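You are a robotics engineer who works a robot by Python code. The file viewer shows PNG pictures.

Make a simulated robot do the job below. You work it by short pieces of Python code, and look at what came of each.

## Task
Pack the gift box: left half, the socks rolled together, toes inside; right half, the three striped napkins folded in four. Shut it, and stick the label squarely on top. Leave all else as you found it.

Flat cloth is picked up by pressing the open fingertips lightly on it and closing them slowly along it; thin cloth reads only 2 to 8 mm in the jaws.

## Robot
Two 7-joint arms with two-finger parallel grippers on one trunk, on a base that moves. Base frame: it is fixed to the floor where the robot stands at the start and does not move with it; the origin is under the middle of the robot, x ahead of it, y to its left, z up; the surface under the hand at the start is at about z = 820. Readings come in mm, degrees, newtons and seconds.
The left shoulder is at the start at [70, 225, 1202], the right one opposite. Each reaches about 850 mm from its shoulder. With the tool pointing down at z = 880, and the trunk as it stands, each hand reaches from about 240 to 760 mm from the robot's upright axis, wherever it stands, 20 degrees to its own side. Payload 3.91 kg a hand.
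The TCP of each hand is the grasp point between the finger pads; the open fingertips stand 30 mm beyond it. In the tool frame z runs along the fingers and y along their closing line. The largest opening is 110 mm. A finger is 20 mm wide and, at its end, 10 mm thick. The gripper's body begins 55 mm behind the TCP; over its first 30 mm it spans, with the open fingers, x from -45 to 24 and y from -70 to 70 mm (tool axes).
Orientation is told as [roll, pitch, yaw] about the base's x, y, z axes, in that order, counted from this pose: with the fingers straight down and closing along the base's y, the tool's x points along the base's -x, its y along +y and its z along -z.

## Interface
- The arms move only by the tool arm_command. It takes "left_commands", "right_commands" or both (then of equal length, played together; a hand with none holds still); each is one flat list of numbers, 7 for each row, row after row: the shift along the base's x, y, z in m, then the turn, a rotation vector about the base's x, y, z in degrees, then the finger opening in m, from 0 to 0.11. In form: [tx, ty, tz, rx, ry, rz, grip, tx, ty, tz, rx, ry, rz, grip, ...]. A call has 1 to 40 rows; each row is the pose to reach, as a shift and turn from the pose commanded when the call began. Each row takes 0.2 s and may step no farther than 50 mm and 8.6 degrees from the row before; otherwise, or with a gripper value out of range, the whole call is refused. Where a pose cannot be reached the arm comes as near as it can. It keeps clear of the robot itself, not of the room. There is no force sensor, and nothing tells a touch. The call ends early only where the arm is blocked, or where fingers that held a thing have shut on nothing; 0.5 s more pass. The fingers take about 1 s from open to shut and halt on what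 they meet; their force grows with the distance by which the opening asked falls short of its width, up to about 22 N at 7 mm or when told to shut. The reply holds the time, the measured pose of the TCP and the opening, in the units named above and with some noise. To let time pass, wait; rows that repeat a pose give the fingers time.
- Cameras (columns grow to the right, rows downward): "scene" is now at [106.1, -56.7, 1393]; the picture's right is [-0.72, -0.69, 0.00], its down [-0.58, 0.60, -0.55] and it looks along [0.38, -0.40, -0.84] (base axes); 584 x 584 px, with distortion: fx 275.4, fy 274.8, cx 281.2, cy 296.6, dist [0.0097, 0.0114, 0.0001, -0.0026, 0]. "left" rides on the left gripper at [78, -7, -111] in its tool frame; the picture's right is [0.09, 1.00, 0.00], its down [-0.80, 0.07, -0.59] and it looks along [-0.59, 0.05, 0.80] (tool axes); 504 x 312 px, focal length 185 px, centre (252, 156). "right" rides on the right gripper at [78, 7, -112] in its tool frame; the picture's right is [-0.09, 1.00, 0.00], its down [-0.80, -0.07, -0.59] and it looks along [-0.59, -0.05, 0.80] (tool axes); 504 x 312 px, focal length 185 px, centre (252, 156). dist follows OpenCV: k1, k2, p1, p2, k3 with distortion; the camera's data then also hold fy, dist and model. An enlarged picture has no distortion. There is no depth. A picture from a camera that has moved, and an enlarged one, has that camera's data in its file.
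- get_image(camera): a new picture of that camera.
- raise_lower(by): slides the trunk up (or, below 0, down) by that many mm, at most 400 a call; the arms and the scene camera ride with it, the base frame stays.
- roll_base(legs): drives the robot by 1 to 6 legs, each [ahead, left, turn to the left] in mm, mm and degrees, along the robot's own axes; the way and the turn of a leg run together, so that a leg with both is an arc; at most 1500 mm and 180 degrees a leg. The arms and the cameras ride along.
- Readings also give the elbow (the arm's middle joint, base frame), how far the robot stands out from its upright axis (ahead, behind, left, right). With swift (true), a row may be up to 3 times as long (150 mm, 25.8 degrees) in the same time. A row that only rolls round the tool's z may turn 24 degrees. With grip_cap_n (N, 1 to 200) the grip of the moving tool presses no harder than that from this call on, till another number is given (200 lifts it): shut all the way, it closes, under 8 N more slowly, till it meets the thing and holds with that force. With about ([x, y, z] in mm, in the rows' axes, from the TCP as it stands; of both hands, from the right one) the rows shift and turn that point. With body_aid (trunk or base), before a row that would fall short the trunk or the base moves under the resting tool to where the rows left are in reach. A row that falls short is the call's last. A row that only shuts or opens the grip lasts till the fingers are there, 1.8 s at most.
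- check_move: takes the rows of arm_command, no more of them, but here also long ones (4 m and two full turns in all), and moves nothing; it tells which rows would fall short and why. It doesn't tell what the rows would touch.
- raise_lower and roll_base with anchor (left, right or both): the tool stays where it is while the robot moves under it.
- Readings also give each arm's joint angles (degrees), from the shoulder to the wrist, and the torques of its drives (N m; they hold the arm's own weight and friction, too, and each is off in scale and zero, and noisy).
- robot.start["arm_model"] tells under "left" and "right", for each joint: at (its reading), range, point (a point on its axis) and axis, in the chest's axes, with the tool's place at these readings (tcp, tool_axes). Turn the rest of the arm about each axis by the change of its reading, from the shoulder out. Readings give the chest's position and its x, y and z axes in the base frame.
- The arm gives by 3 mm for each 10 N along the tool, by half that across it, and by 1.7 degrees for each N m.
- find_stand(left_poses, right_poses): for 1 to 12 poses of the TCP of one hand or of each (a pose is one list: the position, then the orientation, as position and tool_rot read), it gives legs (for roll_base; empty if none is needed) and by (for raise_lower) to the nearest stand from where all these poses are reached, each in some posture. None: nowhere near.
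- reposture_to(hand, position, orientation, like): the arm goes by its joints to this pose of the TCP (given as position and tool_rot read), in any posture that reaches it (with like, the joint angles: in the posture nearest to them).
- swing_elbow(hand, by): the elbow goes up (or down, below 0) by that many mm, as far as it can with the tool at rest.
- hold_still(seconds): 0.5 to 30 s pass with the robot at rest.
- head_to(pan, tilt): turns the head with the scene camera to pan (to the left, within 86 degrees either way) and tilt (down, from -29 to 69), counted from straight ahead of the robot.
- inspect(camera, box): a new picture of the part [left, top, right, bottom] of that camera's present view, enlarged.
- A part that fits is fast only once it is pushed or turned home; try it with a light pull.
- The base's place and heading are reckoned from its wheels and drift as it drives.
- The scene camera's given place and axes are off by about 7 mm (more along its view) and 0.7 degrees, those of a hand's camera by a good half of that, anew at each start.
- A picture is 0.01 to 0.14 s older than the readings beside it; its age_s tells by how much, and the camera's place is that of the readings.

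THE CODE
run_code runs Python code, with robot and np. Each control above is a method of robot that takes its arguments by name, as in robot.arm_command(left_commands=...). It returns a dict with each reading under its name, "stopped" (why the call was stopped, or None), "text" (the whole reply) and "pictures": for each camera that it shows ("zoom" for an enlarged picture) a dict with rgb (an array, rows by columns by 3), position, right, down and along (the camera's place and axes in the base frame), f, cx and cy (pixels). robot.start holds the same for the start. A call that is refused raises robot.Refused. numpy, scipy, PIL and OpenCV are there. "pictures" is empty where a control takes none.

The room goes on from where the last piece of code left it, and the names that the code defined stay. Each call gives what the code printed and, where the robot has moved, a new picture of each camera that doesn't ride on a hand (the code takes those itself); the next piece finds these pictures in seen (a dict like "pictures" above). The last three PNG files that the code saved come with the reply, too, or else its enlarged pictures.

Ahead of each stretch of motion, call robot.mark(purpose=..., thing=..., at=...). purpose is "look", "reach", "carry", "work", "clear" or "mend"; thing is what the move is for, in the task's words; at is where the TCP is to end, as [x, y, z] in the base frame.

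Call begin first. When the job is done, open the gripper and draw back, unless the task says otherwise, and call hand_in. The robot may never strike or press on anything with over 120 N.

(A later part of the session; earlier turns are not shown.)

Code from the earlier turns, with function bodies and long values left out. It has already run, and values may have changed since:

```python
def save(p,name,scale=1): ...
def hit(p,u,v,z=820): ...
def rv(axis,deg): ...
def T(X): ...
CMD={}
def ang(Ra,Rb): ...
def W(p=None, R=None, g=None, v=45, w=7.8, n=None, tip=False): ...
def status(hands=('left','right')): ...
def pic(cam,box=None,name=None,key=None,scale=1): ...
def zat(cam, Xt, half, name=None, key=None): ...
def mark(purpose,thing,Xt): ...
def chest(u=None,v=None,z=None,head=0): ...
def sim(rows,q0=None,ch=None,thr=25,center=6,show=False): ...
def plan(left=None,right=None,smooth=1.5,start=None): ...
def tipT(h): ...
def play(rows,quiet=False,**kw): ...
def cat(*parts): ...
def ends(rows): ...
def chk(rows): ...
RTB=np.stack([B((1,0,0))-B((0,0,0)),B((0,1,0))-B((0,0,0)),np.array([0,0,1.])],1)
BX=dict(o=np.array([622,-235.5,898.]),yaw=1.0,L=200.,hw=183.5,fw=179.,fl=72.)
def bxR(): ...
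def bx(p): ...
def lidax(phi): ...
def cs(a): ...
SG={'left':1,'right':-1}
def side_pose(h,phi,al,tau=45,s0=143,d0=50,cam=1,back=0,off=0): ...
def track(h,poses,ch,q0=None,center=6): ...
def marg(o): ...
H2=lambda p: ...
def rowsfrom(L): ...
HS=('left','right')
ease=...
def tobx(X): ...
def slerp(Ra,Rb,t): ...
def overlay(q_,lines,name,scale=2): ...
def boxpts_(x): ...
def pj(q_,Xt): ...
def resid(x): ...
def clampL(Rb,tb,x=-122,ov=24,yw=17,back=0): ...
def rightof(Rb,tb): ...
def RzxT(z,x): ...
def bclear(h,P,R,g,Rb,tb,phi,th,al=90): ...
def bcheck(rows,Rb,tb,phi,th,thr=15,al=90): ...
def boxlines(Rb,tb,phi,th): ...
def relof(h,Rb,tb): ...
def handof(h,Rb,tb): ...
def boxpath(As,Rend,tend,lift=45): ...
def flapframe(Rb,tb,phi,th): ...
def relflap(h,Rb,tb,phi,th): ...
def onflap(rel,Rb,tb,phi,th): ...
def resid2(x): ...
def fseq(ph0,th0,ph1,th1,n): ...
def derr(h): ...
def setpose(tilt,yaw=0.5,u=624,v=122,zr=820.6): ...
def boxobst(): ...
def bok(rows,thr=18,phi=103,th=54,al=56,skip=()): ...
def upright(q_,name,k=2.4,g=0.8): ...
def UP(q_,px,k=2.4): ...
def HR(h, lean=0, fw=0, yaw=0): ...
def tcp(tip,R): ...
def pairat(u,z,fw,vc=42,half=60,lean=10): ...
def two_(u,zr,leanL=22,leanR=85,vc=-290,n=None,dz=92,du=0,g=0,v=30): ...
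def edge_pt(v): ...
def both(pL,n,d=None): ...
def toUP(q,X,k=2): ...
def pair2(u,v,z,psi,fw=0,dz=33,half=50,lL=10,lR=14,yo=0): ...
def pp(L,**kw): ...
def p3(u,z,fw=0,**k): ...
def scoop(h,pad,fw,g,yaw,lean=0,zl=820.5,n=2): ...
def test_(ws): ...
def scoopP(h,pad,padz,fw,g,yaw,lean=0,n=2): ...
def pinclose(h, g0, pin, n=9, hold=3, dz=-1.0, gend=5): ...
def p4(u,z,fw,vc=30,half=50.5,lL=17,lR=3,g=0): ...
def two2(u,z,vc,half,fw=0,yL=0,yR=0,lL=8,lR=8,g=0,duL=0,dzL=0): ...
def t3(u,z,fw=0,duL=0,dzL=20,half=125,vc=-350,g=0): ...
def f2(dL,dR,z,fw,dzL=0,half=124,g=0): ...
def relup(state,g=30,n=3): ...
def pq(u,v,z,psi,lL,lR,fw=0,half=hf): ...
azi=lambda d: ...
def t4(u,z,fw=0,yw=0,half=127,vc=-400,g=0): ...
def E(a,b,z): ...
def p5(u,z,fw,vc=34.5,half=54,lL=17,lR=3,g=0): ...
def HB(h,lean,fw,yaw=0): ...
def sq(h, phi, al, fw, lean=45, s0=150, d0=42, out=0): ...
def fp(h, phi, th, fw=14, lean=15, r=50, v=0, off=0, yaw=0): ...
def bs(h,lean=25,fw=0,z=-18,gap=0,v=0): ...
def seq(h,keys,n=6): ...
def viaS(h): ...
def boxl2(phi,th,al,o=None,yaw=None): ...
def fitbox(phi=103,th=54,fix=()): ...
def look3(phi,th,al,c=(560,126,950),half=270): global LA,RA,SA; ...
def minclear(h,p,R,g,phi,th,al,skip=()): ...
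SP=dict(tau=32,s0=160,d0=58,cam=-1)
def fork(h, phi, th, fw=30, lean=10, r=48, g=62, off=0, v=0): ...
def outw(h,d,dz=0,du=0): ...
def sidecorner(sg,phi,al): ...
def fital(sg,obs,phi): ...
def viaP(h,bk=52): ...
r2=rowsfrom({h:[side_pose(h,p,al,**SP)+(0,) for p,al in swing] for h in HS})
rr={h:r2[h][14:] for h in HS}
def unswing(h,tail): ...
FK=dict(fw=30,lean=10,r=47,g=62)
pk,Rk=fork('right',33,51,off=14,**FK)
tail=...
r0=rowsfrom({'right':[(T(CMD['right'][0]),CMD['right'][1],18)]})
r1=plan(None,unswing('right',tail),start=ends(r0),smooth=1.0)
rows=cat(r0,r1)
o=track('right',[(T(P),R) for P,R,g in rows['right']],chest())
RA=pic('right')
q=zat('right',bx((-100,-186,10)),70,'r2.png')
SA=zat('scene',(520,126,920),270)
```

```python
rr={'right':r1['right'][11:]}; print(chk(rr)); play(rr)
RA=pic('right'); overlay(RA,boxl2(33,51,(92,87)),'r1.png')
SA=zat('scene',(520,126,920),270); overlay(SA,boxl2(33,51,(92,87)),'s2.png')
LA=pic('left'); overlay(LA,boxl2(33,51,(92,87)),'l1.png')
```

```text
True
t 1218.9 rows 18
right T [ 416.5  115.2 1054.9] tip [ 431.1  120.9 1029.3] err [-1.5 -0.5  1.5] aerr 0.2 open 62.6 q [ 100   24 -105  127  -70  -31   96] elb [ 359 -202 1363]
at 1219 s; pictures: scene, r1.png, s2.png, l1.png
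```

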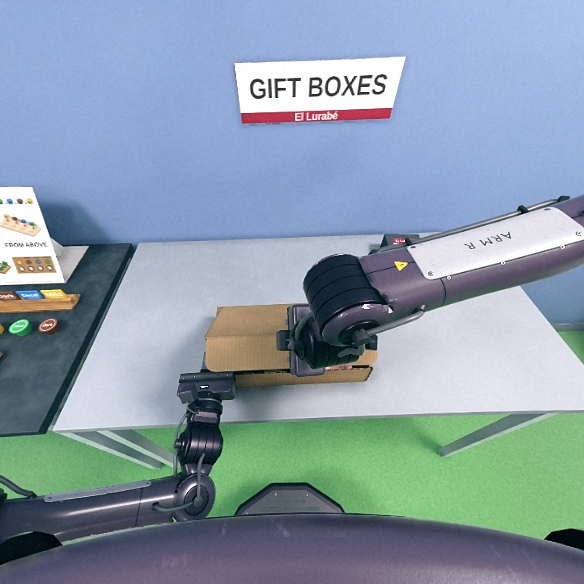

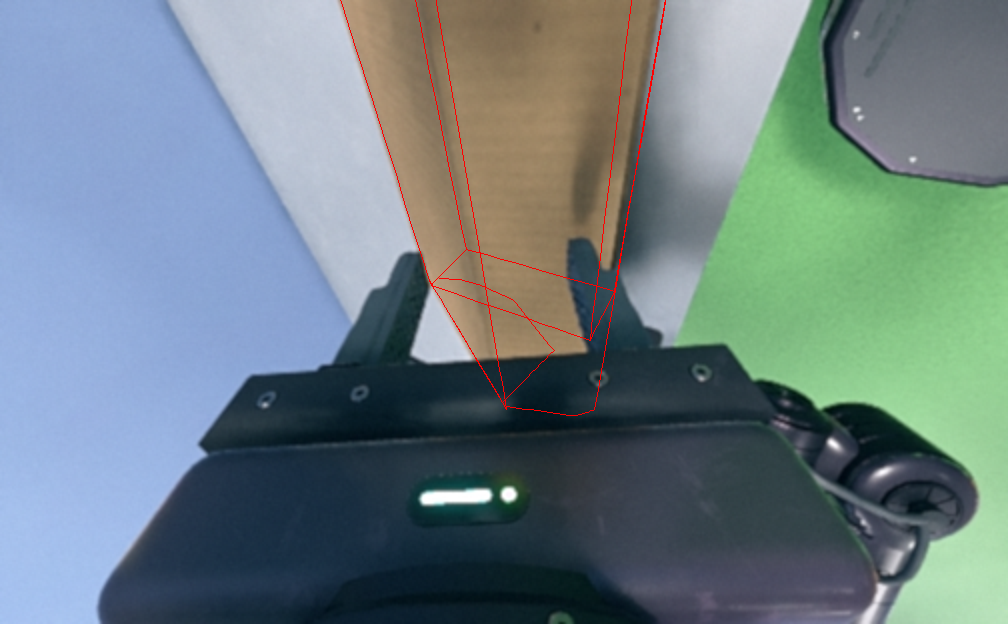

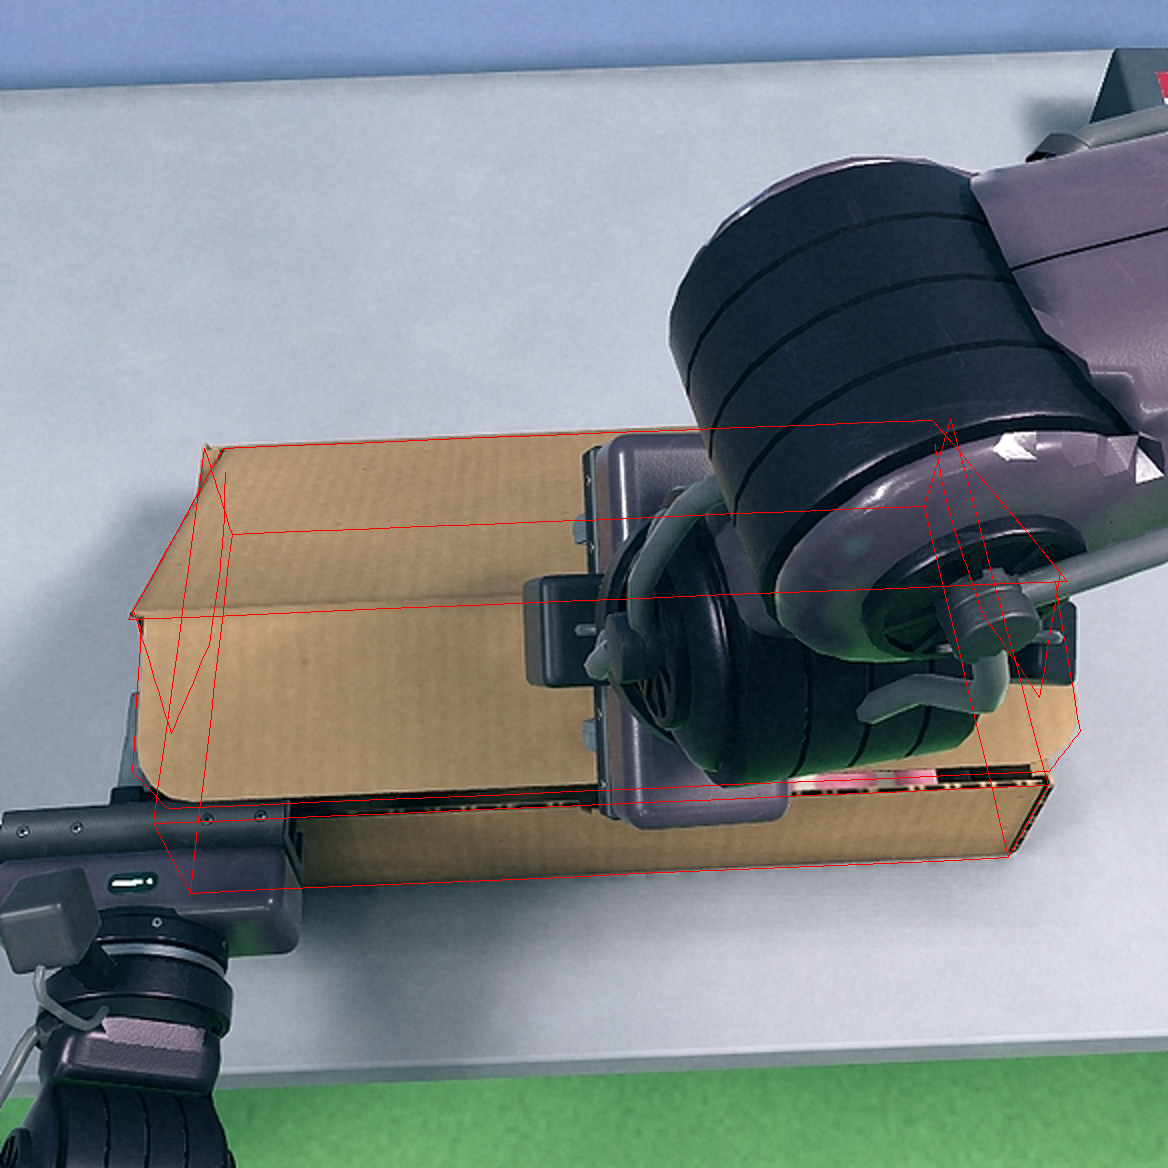

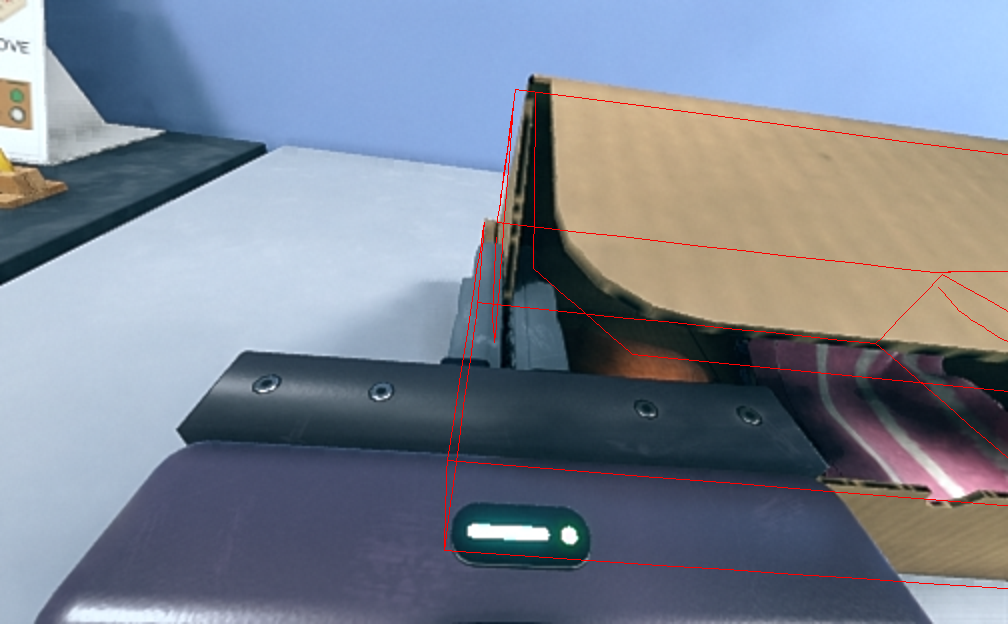

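```python
rk=rowsfrom({'right':[fork('right',33,th,off=of,**FK)+(62,) for th,of in [(51,7),(51,2),(53,0)]]})
mark('reach','gift box lid: front flap',fork('right',33,53,**FK)[0])
play(rk)
pbs,Rbs=bs('left',gap=7,z=-17)
tail=[W(np.array([560,335,1075.]),HB('left',18,14,-12),16,n=5),W(pbs+[8,45,85],Rbs,0,n=5),W(pbs+[2,4,22],Rbs,0,n=3),W(pbs,Rbs,0,n=2)]
r0=rowsfrom({'left':[(T(CMD['left'][0]),CMD['left'][1],18)]})
r1=plan(unswing('left',tail),None,start=ends(r0),smooth=1.0)
rows=cat(r0,r1)
o=sim(rows,show=False); print(chk(rows))
print([min((round(v),k[0][0]+':'+k[1]) for k,v in bclear('left',P,R,g,bxR(),BX['o'],34,53,88).items()) for P,R,g in rows['left']])
o=track('left',[(T(P),R) for P,R,g in rows['left']],chest()); print(*marg(o)); print([x[0].round().astype(int).tolist() for x in o[::3]])
RA=pic('right'); overlay(RA,boxl2(33,53,(92,87)),'r1.png')
LA=pic('left'); overlay(LA,boxl2(33,53,(92,87)),'l1.png')
```

```text
t 1219.7 rows 3
right T [ 421.3  115.2 1039.7] tip [ 435.9  120.9 1014.1] err [-1.5 -0.6  1.4] aerr 0.2 open 62.6 q [  98   24 -107  125  -68  -33   93] elb [ 361 -203 1353]
left rows 35 ikerr 0.0 qmin [ -16    0 -104   27  -80  -50 -154] qmax [ 84  89 -24 140  79  27  36] 
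   near {('finger', 'wallB'): (-1, 34), ('body', 'wallL'): (24, 0), ('body', 'wallF'): (20, 0)}
True
[(3, 'f:sideL'), (3, 'f:sideL'), (3, 'f:sideL'), (3, 'f:sideL'), (4, 'f:sideL'), (10, 'f:sideL'), (17, 'f:sideL'), (31, 'f:sideL'), (30, 'b:front'), (28, 'b:front'), (30, 'b:front'), (32, 'b:front'), (32, 'b:front'), (38, 'b:front'), (51, 'b:front'), (55, 'f:sideL'), (54, 'f:lid'), (54, 'f:lid'), (54, 'f:lid'), (56, 'f:lid'), (56, 'f:lid'), (54, 'f:lid'), (60, 'f:lid'), (72, 'f:lid'), (75, 'f:lid'), (72, 'f:lid'), (69, 'f:lid'), (66, 'f:lid'), (63, 'f:lid'), (51, 'f:lid'), (32, 'f:lid'), (14, 'f:lid'), (8, 'f:wB'), (7, 'f:lid'), (6, 'f:lid')]
[47 23 41  4  7 65 16] 0.0 26.0
[[5, 40, -76, 101, 76, -9, -149], [-9, 37, -63, 105, 70, 0, -154], [-18, 46, -57, 112, 66, -1, -150], [-18, 60, -53, 124, 59, -19, -137], [-14, 76, -48, 133, 44, -39, -110], [-2, 89, -35, 140, -10, -50, -46], [18, 75, -25, 135, -67, -35, 0], [64, 63, -61, 113, -77, -14, 19], [87, 49, -87, 89, -70, 8, 30], [88, 27, -98, 64, -64, 18, 38], [83, 8, -103, 40, -60, 26, 39], [77, 1, -106, 30, -56, 27, 38]]
at 1220 s; pictures: scene, r1.png, l1.png
```

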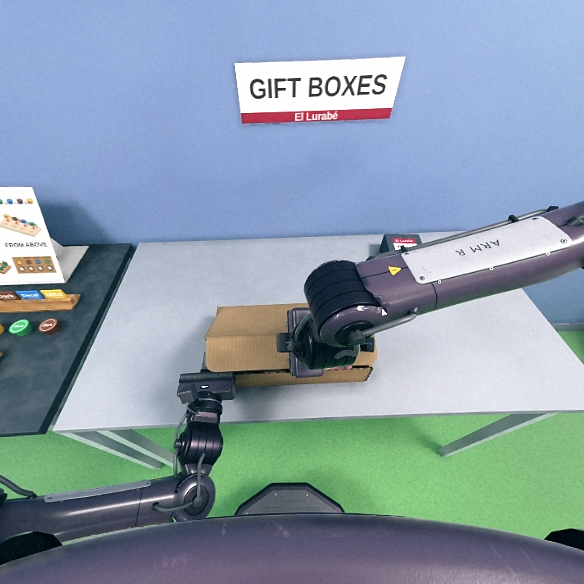

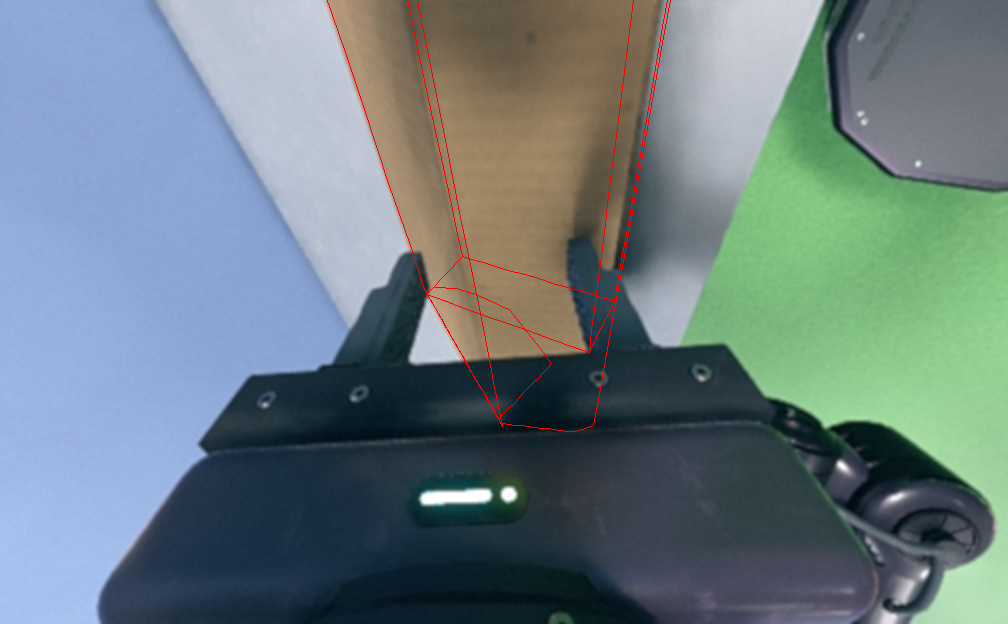

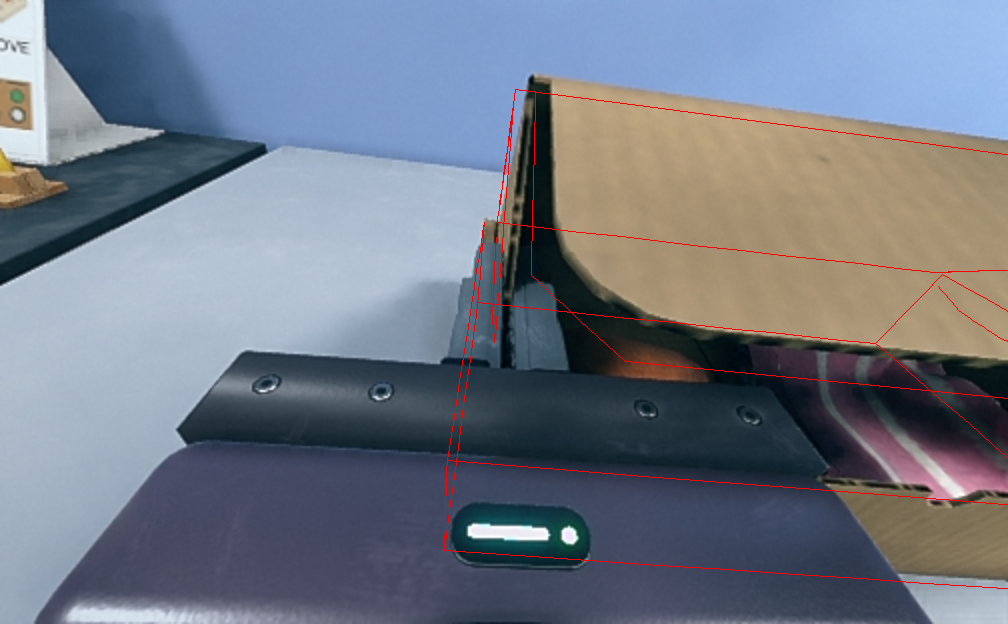

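```python
mark('reach','gift box: back wall, to steady it',pbs)
play(r0); play({'left':r1['left'][:11]})
LA=pic('left'); overlay(LA,boxl2(33,53,(87,87)),'l1.png')
RA=pic('right'); overlay(RA,boxl2(33,53,(87,87)),'r1.png')
SA=zat('scene',(520,126,920),270); overlay(SA,boxl2(33,53,(87,87)),'s2.png')
```

```text
t 1221.3 rows 1
left T [452.  302.  940.3] tip [482.  303.3 939.7] err [-0.  -0.6  0.8] aerr 0.3 open 18.6 q [  15   41  -90  100   84  -15 -146] elb [ 144  533 1090]
t 1224.0 rows 11
left T [417.3 386.6 981.7] tip [444.4 386.6 968.9] err [-0.4 -0.8  1.1] aerr 0.4 open 21.4 q [  -4   74  -63  131   55  -33 -120] elb [  83  635 1220]
at 1224 s; pictures: scene, l1.png, r1.png, s2.png
```

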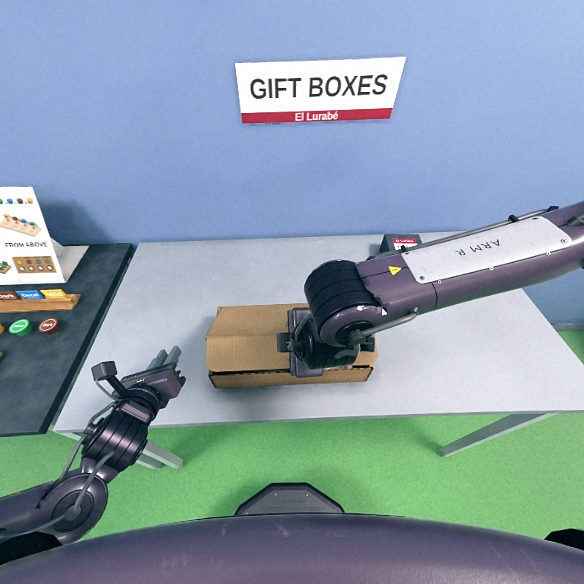

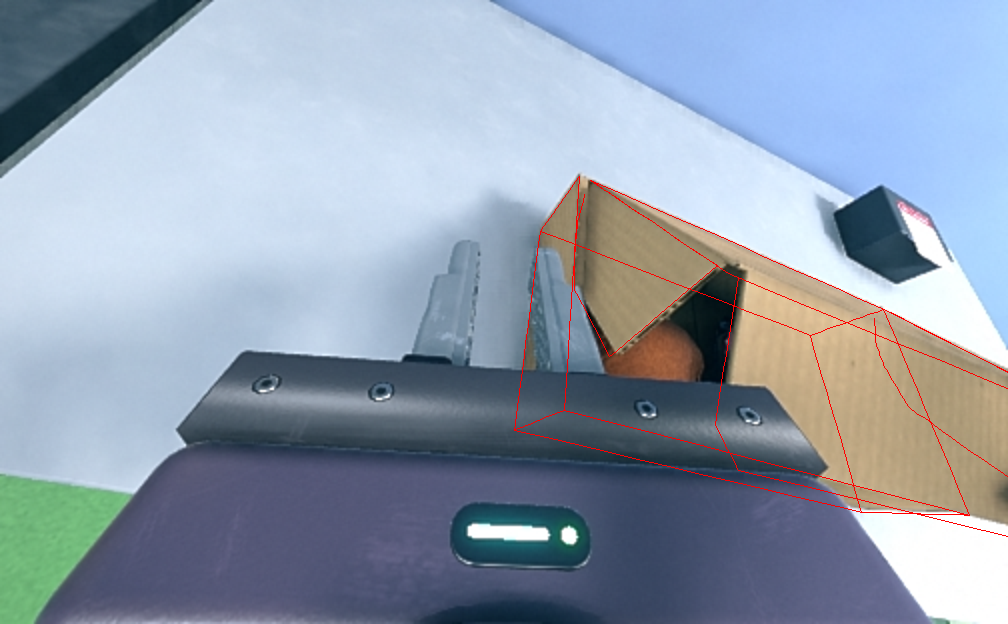

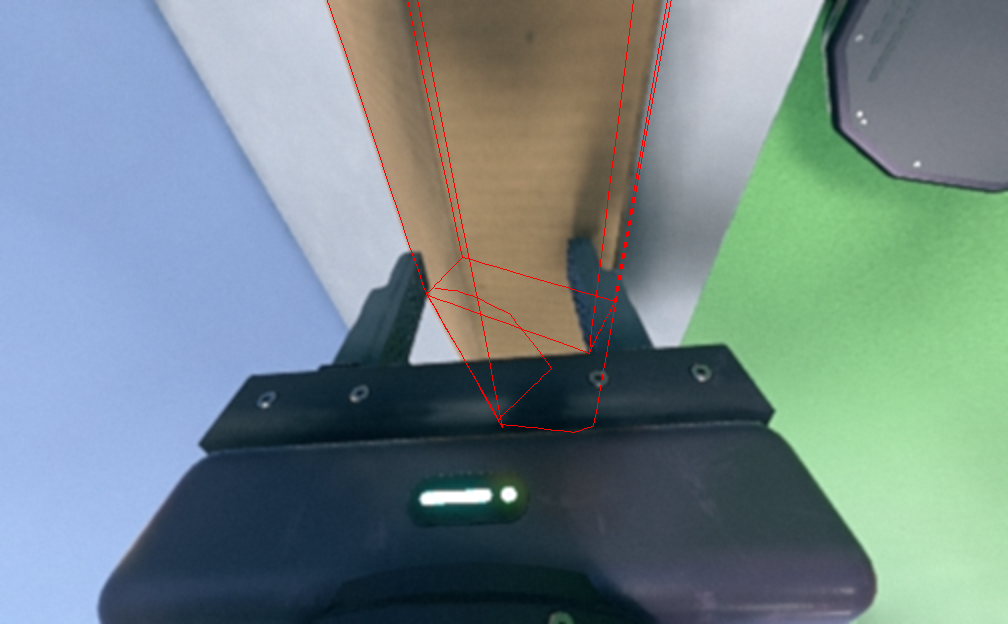

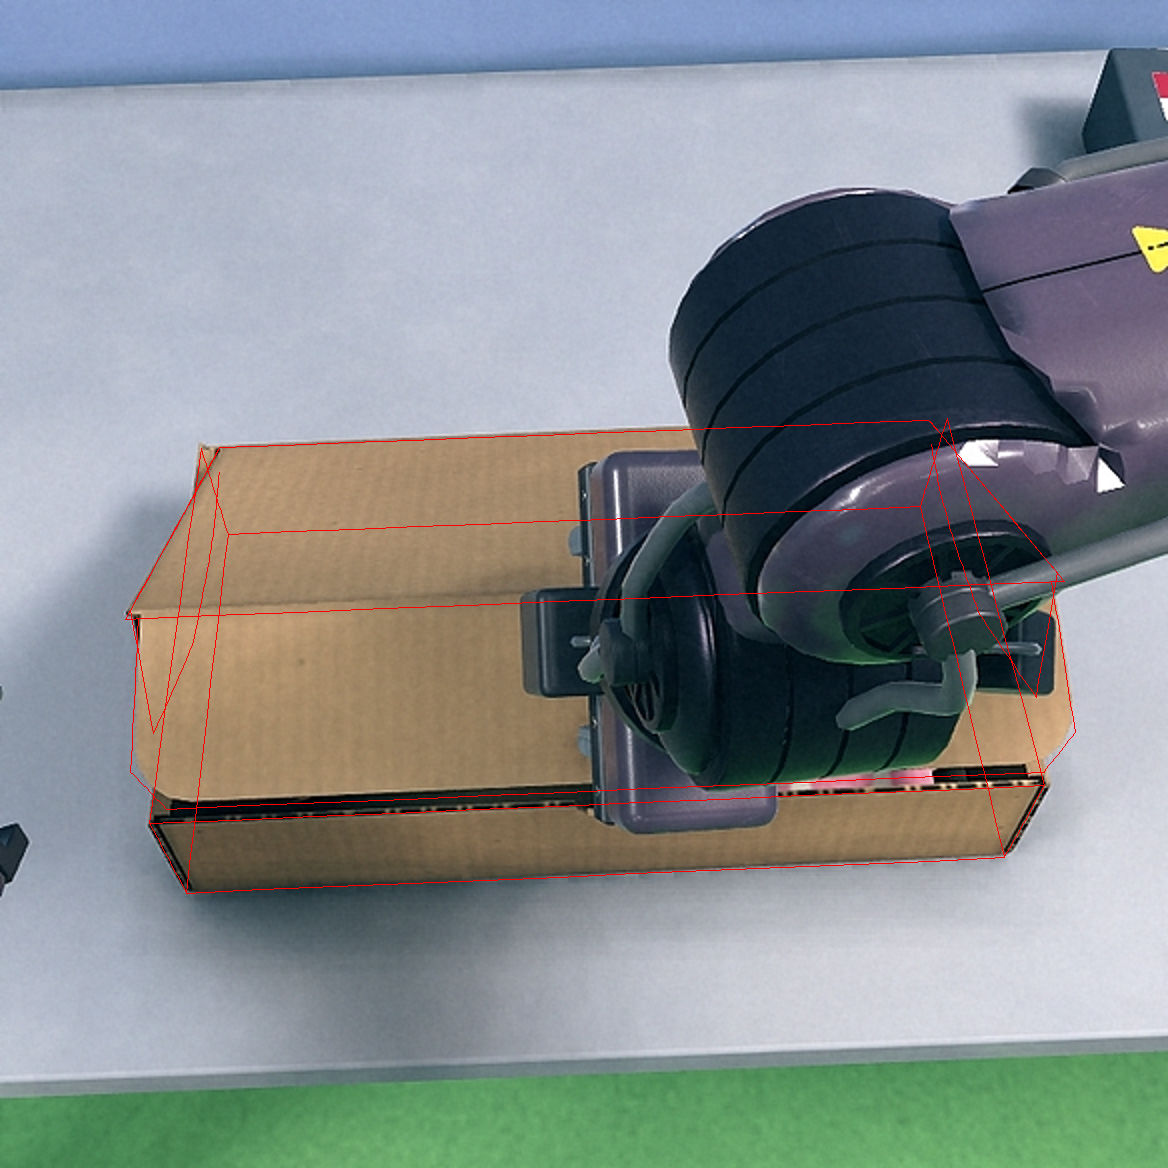

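```python
rr={'left':r1['left'][11:-3]}; print(chk(rr)); play(rr); status(['right'])
LA=pic('left'); overlay(LA,boxl2(33,53,(87,87)),'l1.png')
q=zat('left',bx((5,0,0)),45); upright(q,'l2.png',k=2.2)
print(tobx(tipT('left')))
```

```text
True
t 1229.1 rows 20
left T [644.7 149.7 943.9] tip [645.  137.  916.7] err [-0.4 -0.6  0.9] aerr 0.1 open 0.0 q [ 77   6 -90  35 -66  15  30] elb [ 374  365 1251]
right T [ 421.6  114.4 1039.5] tip [ 436.2  120.  1013.9] err [-1.2 -1.4  1.2] aerr 0.2 open 62.3 q [  98   24 -107  126  -68  -33   94] elb [ 361 -203 1353]
[22.9 10.3 14.8]
at 1229 s; pictures: scene, l1.png, l2.png
```

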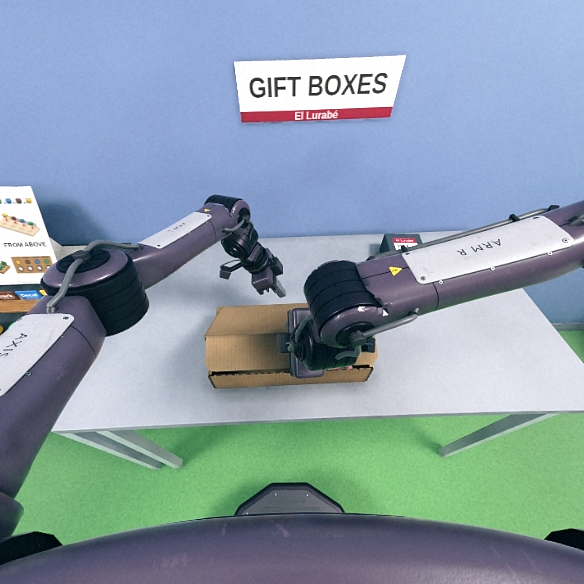

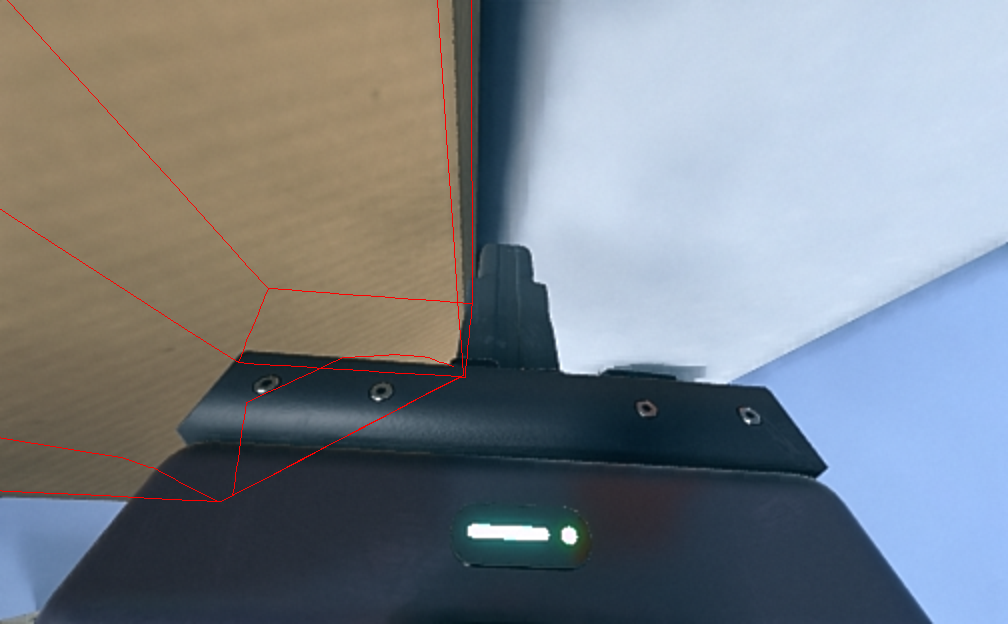

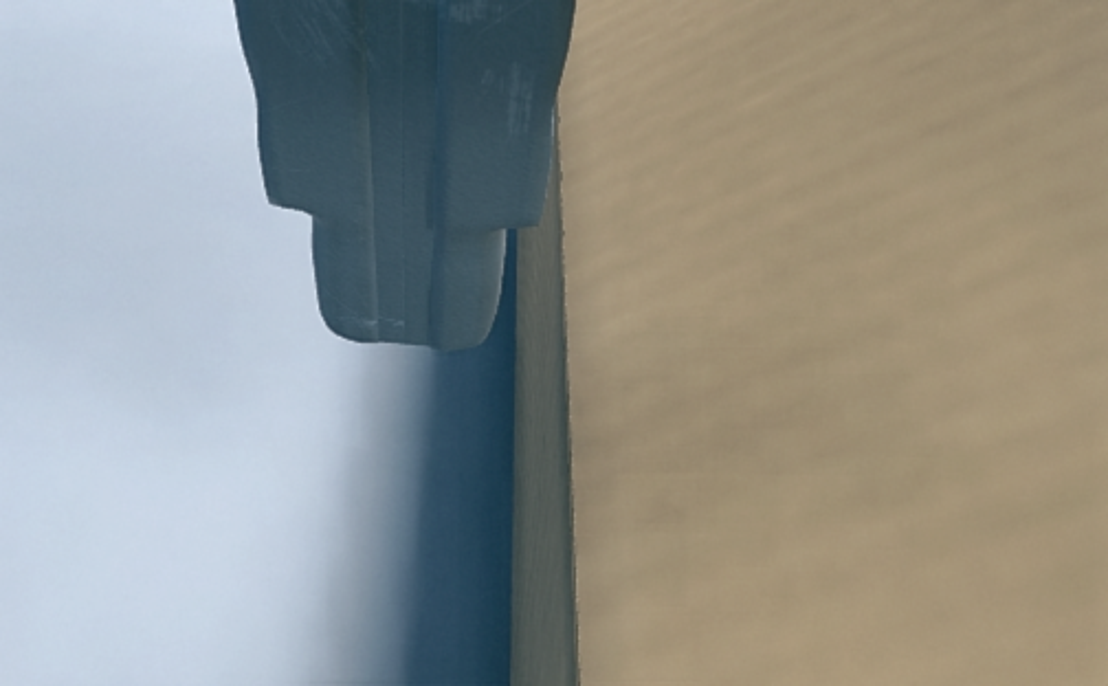

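```python
for px,z in [((578,680),901),((560,150),901),((513,680),821),((516,250),821)]:
    print(tobx(T(hit(q,*UP(q,px,2.2),z))))
print('finger',tobx(T(hit(q,*UP(q,(500,300),2.2),917))),tobx(T(hit(q,*UP(q,(316,280),2.2),917))))
for px,z in [((456,2),901),((479,2),821)]: print(tobx(T(hit(LA,*H2(px),z))))
```

```text
[ 3.8 51.2  0. ]
[  3.5 -50.1   0. ]
[  4.7 -10.5 -80. ]
[   5.3 -136.1  -80. ]
finger [13.3 13.1 16. ] [35.  12.1 16. ]
[ 4.6 93.   0. ]
[  4.8  61.6 -80. ]
at 1229 s; pictures: none, as the robot has not moved
```

```python
rl=rowsfrom({'left':[bs('left',gap=g_,z=z_)+(0,) for g_,z_ in [(7,0),(5,-13),(2.5,-15),(1.2,-15)]]})
play(rl)
def tuck(keys):
    rr=rowsfrom({'right':[fork('right',p,t,off=of,**FK)+(62,) for p,t,of in keys]}); return rr
a=np.clip(ease(7),0,1)
rr=tuck([(33-3*t,53+27*t,-1*t) for t in a]); sim(rr); print(chk(rr))
mark('work','gift box lid: fold the front flap down',fork('right',24,108,**FK)[0])
play(rr); status(['left'])
def look4(phi,th):
    global SA,LA,RA
    SA=zat('scene',(520,126,920),270); overlay(SA,boxl2(phi,th,(87,87)),'s2.png')
    LA=pic('left'); overlay(LA,boxl2(phi,th,(87,87)),'l1.png')
    RA=pic('right'); overlay(RA,boxl2(phi,th,(87,87)),'r1.png')
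look4(30,80)
```

```text
t 1230.3 rows 4
left T [635.7 138.5 913.7] tip [636.  125.8 886.5] err [-0.7 -1.2  0.5] aerr 0.2 open 0.0 q [ 74   5 -90  33 -63  14  30] elb [ 370  355 1235]
right rows 7 ikerr 0.0 qmin [  93   24 -110  121  -66  -37   87] qmax [  98   24 -108  125  -63  -33   93] 
   near {}
True
t 1232.0 rows 7
right T [ 429.3  114.9 1008.5] tip [443.8 120.5 982.8] err [-1.8 -1.1  1.6] aerr 0.3 open 62.6 q [  94   24 -110  122  -63  -37   88] elb [ 362 -204 1332]
left T [635.8 138.9 914. ] tip [636.1 126.2 886.8] err [-0.6 -0.9  0.8] aerr 0.1 open 0.0 q [ 74   4 -91  33 -63  14  30] elb [ 370  354 1236]
at 1232 s; pictures: scene, s2.png, l1.png, r1.png
```

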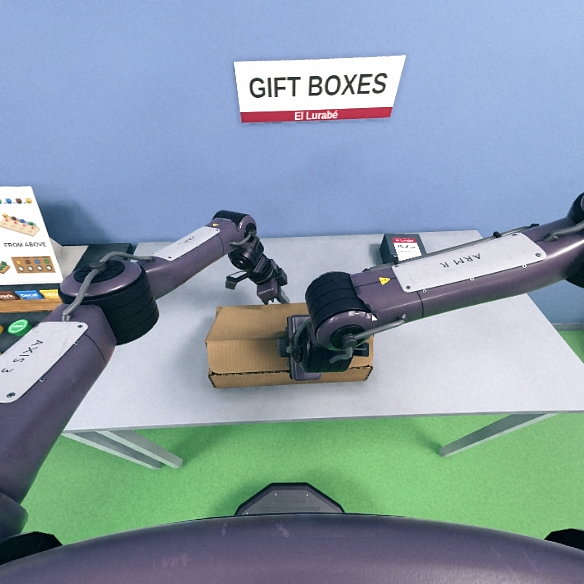

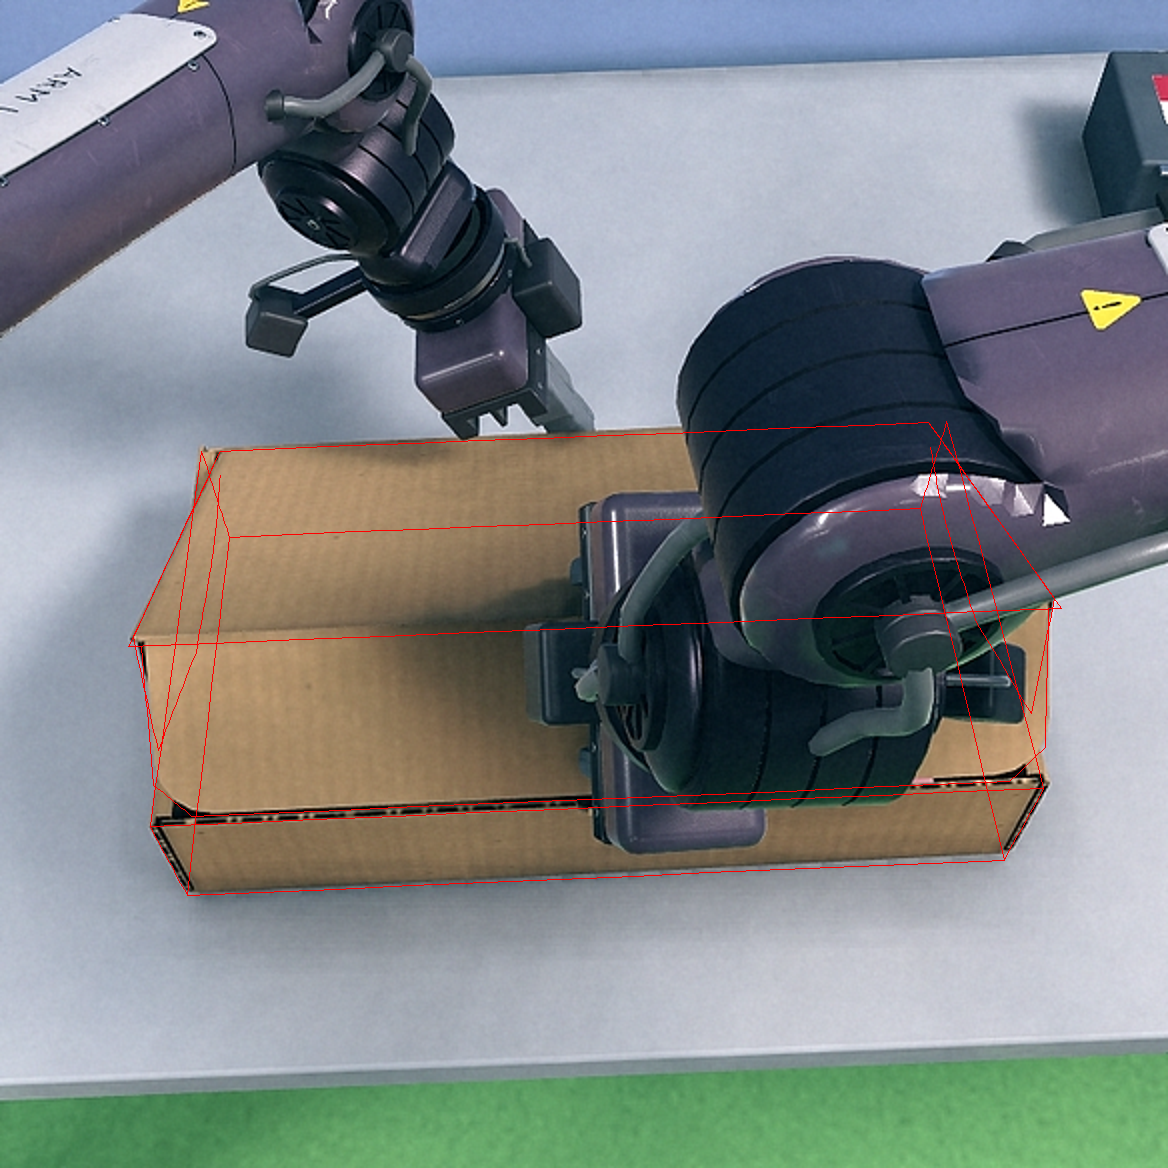

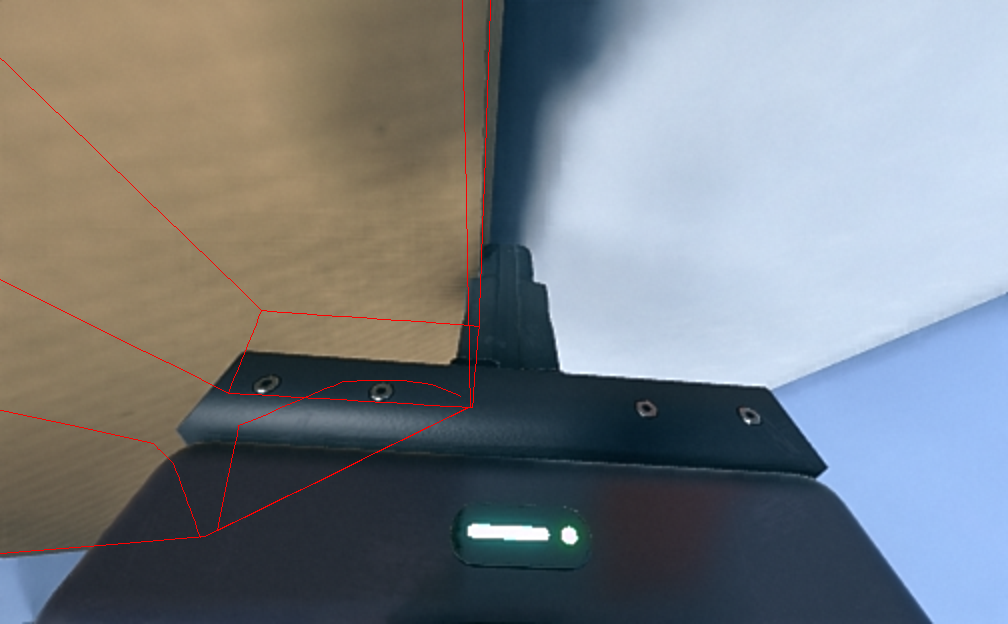

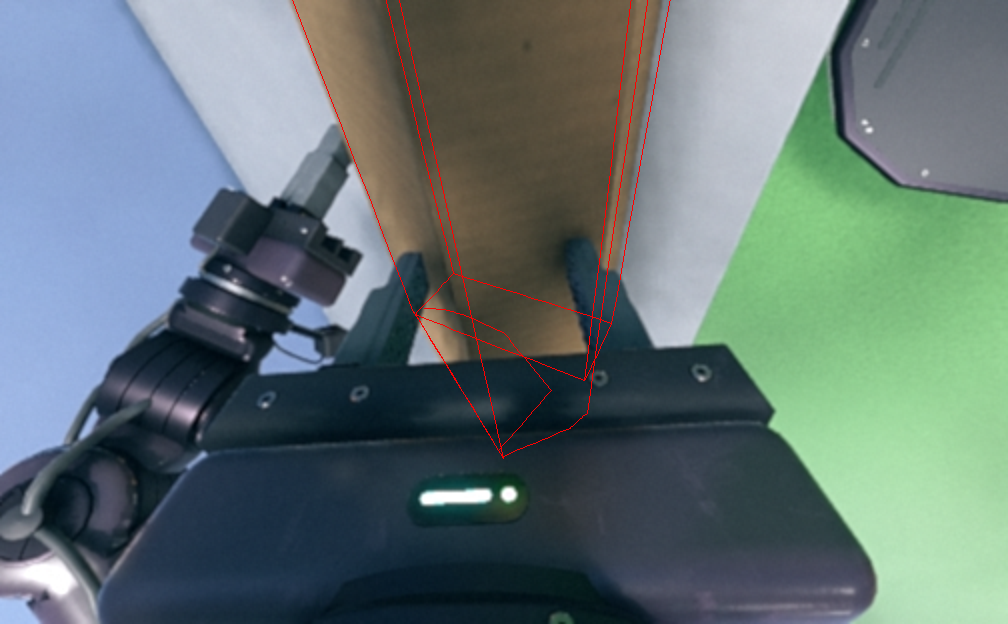

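```python
BX['o']=BX['o']+bxR()@[2.3,0,0]; boxobst()
def forkinfo(p,R,phi,th,g=62):
    Rt=bxR().T@RTB.T@R; pb=bxR().T@(p-BX['o']); far=np.sign(Rt[0,1]); s,n=lidax(phi)
    F=np.array([(x,far*(g/2+y),z) for x in(-10,10) for y,z in((0,30),(6,30),(10,26))])@Rt.T+pb
    N=np.array([(x,-far*(g/2+y),z) for x in(-10,10) for y,z in((0,30),(6,30),(10,26))])@Rt.T+pb
    c,si=cs(th); f=c*s+si*n; tip=BX['L']*s+69*f
    i=np.argmax(F@n)
    return dict(gap=round(-(F[i]@n)-1.5,1),q=round(BX['L']-F[i]@s),near=N[np.argmax(N[:,0])].round(1).tolist(),low=round(N[:,2].min(),1),tip=tip[[0,2]].round(1).tolist())
for fw_ in (30,34):
    for ph,th in [(30,80),(28,92),(26,102),(25,108),(20,108),(15,108),(13,106)]:
        kw=dict(FK); kw['fw']=fw_
        print(fw_,ph,th,forkinfo(*fork('right',ph,th,**kw),ph,th))
```

```text
30 30 80 {'gap': np.float64(5.6), 'q': 21, 'near': [-203.9, -9.8, 63.9], 'low': np.float64(60.9), 'tip': [-216.5, 46.5]}
30 28 92 {'gap': np.float64(3.1), 'q': 33, 'near': [-197.9, -9.8, 50.9], 'low': np.float64(47.9), 'tip': [-205.8, 31.3]}
30 26 102 {'gap': np.float64(2.4), 'q': 43, 'near': [-191.8, -9.8, 40.7], 'low': np.float64(37.7), 'tip': [-195.4, 20.2]}
30 25 108 {'gap': np.float64(2.8), 'q': 49, 'near': [-187.6, -9.8, 36.2], 'low': np.float64(33.2), 'tip': [-188.6, 15.5]}
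30 20 108 {'gap': np.float64(-0.6), 'q': 53, 'near': [-190.0, -9.8, 19.6], 'low': np.float64(16.6), 'tip': [-189.2, -1.0]}
30 15 108 {'gap': np.float64(-4.3), 'q': 57, 'near': [-191.0, -9.8, 2.9], 'low': np.float64(-0.1), 'tip': [-188.4, -17.5]}
30 13 106 {'gap': np.float64(-6.3), 'q': 57, 'near': [-192.7, -9.8, -3.8], 'low': np.float64(-6.8), 'tip': [-190.1, -24.2]}
34 30 80 {'gap': np.float64(7.7), 'q': 17, 'near': [-203.8, -9.8, 64.0], 'low': np.float64(60.6), 'tip': [-216.5, 46.5]}
34 28 92 {'gap': np.float64(5.4), 'q': 29, 'near': [-197.9, -9.8, 51.0], 'low': np.float64(47.6), 'tip': [-205.8, 31.3]}
34 26 102 {'gap': np.float64(4.8), 'q': 40, 'near': [-191.8, -9.8, 40.8], 'low': np.float64(37.4), 'tip': [-195.4, 20.2]}
34 25 108 {'gap': np.float64(5.2), 'q': 45, 'near': [-187.6, -9.8, 36.2], 'low': np.float64(32.9), 'tip': [-188.6, 15.5]}
34 20 108 {'gap': np.float64(2.2), 'q': 50, 'near': [-190.0, -9.8, 19.7], 'low': np.float64(16.3), 'tip': [-189.2, -1.0]}
34 15 108 {'gap': np.float64(-1.3), 'q': 54, 'near': [-191.0, -9.8, 3.0], 'low': np.float64(-0.4), 'tip': [-188.4, -17.5]}
34 13 106 {'gap': np.float64(-3.2), 'q': 54, 'near': [-192.7, -9.8, -3.8], 'low': np.float64(-7.1), 'tip': [-190.1, -24.2]}
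at 1232 s; pictures: none, as the robot has not moved
```

```python
COMP=np.array([1.8,0.8,-1.5])
def tuck(keys):
    out=[]
    for p,t,fw_,cf in keys:
        kw=dict(FK); kw['fw']=fw_; P,R=fork('right',p,t,**kw); out.append((P+COMP*cf,R,62))
    return rowsfrom({'right':out})
a=np.clip(ease(7),0,1)
rr=tuck([(30-5*t,80+27*t,30,t) for t in a]); print(chk(rr))
play(rr); status(['left'])
look4(25,107)
q=zat('scene',bx((-195,120,10)),70); save(q,'s3.png',2)
```

```text
True
t 1234.0 rows 7
right T [446.4 116.1 980.3] tip [461.  121.8 954.7] err [-3.6 -1.2  1.9] aerr 0.3 open 54.6 q [  91   24 -113  117  -56  -38   81] elb [ 363 -203 1320]
left T [636.9 139.2 914.2] tip [637.4 126.5 887. ] err [ 0.6 -0.5  1. ] aerr 0.3 open 0.0 q [ 74   4 -91  33 -62  14  30] elb [ 369  354 1236]
at 1234 s; pictures: scene, l1.png, r1.png, s3.png
```

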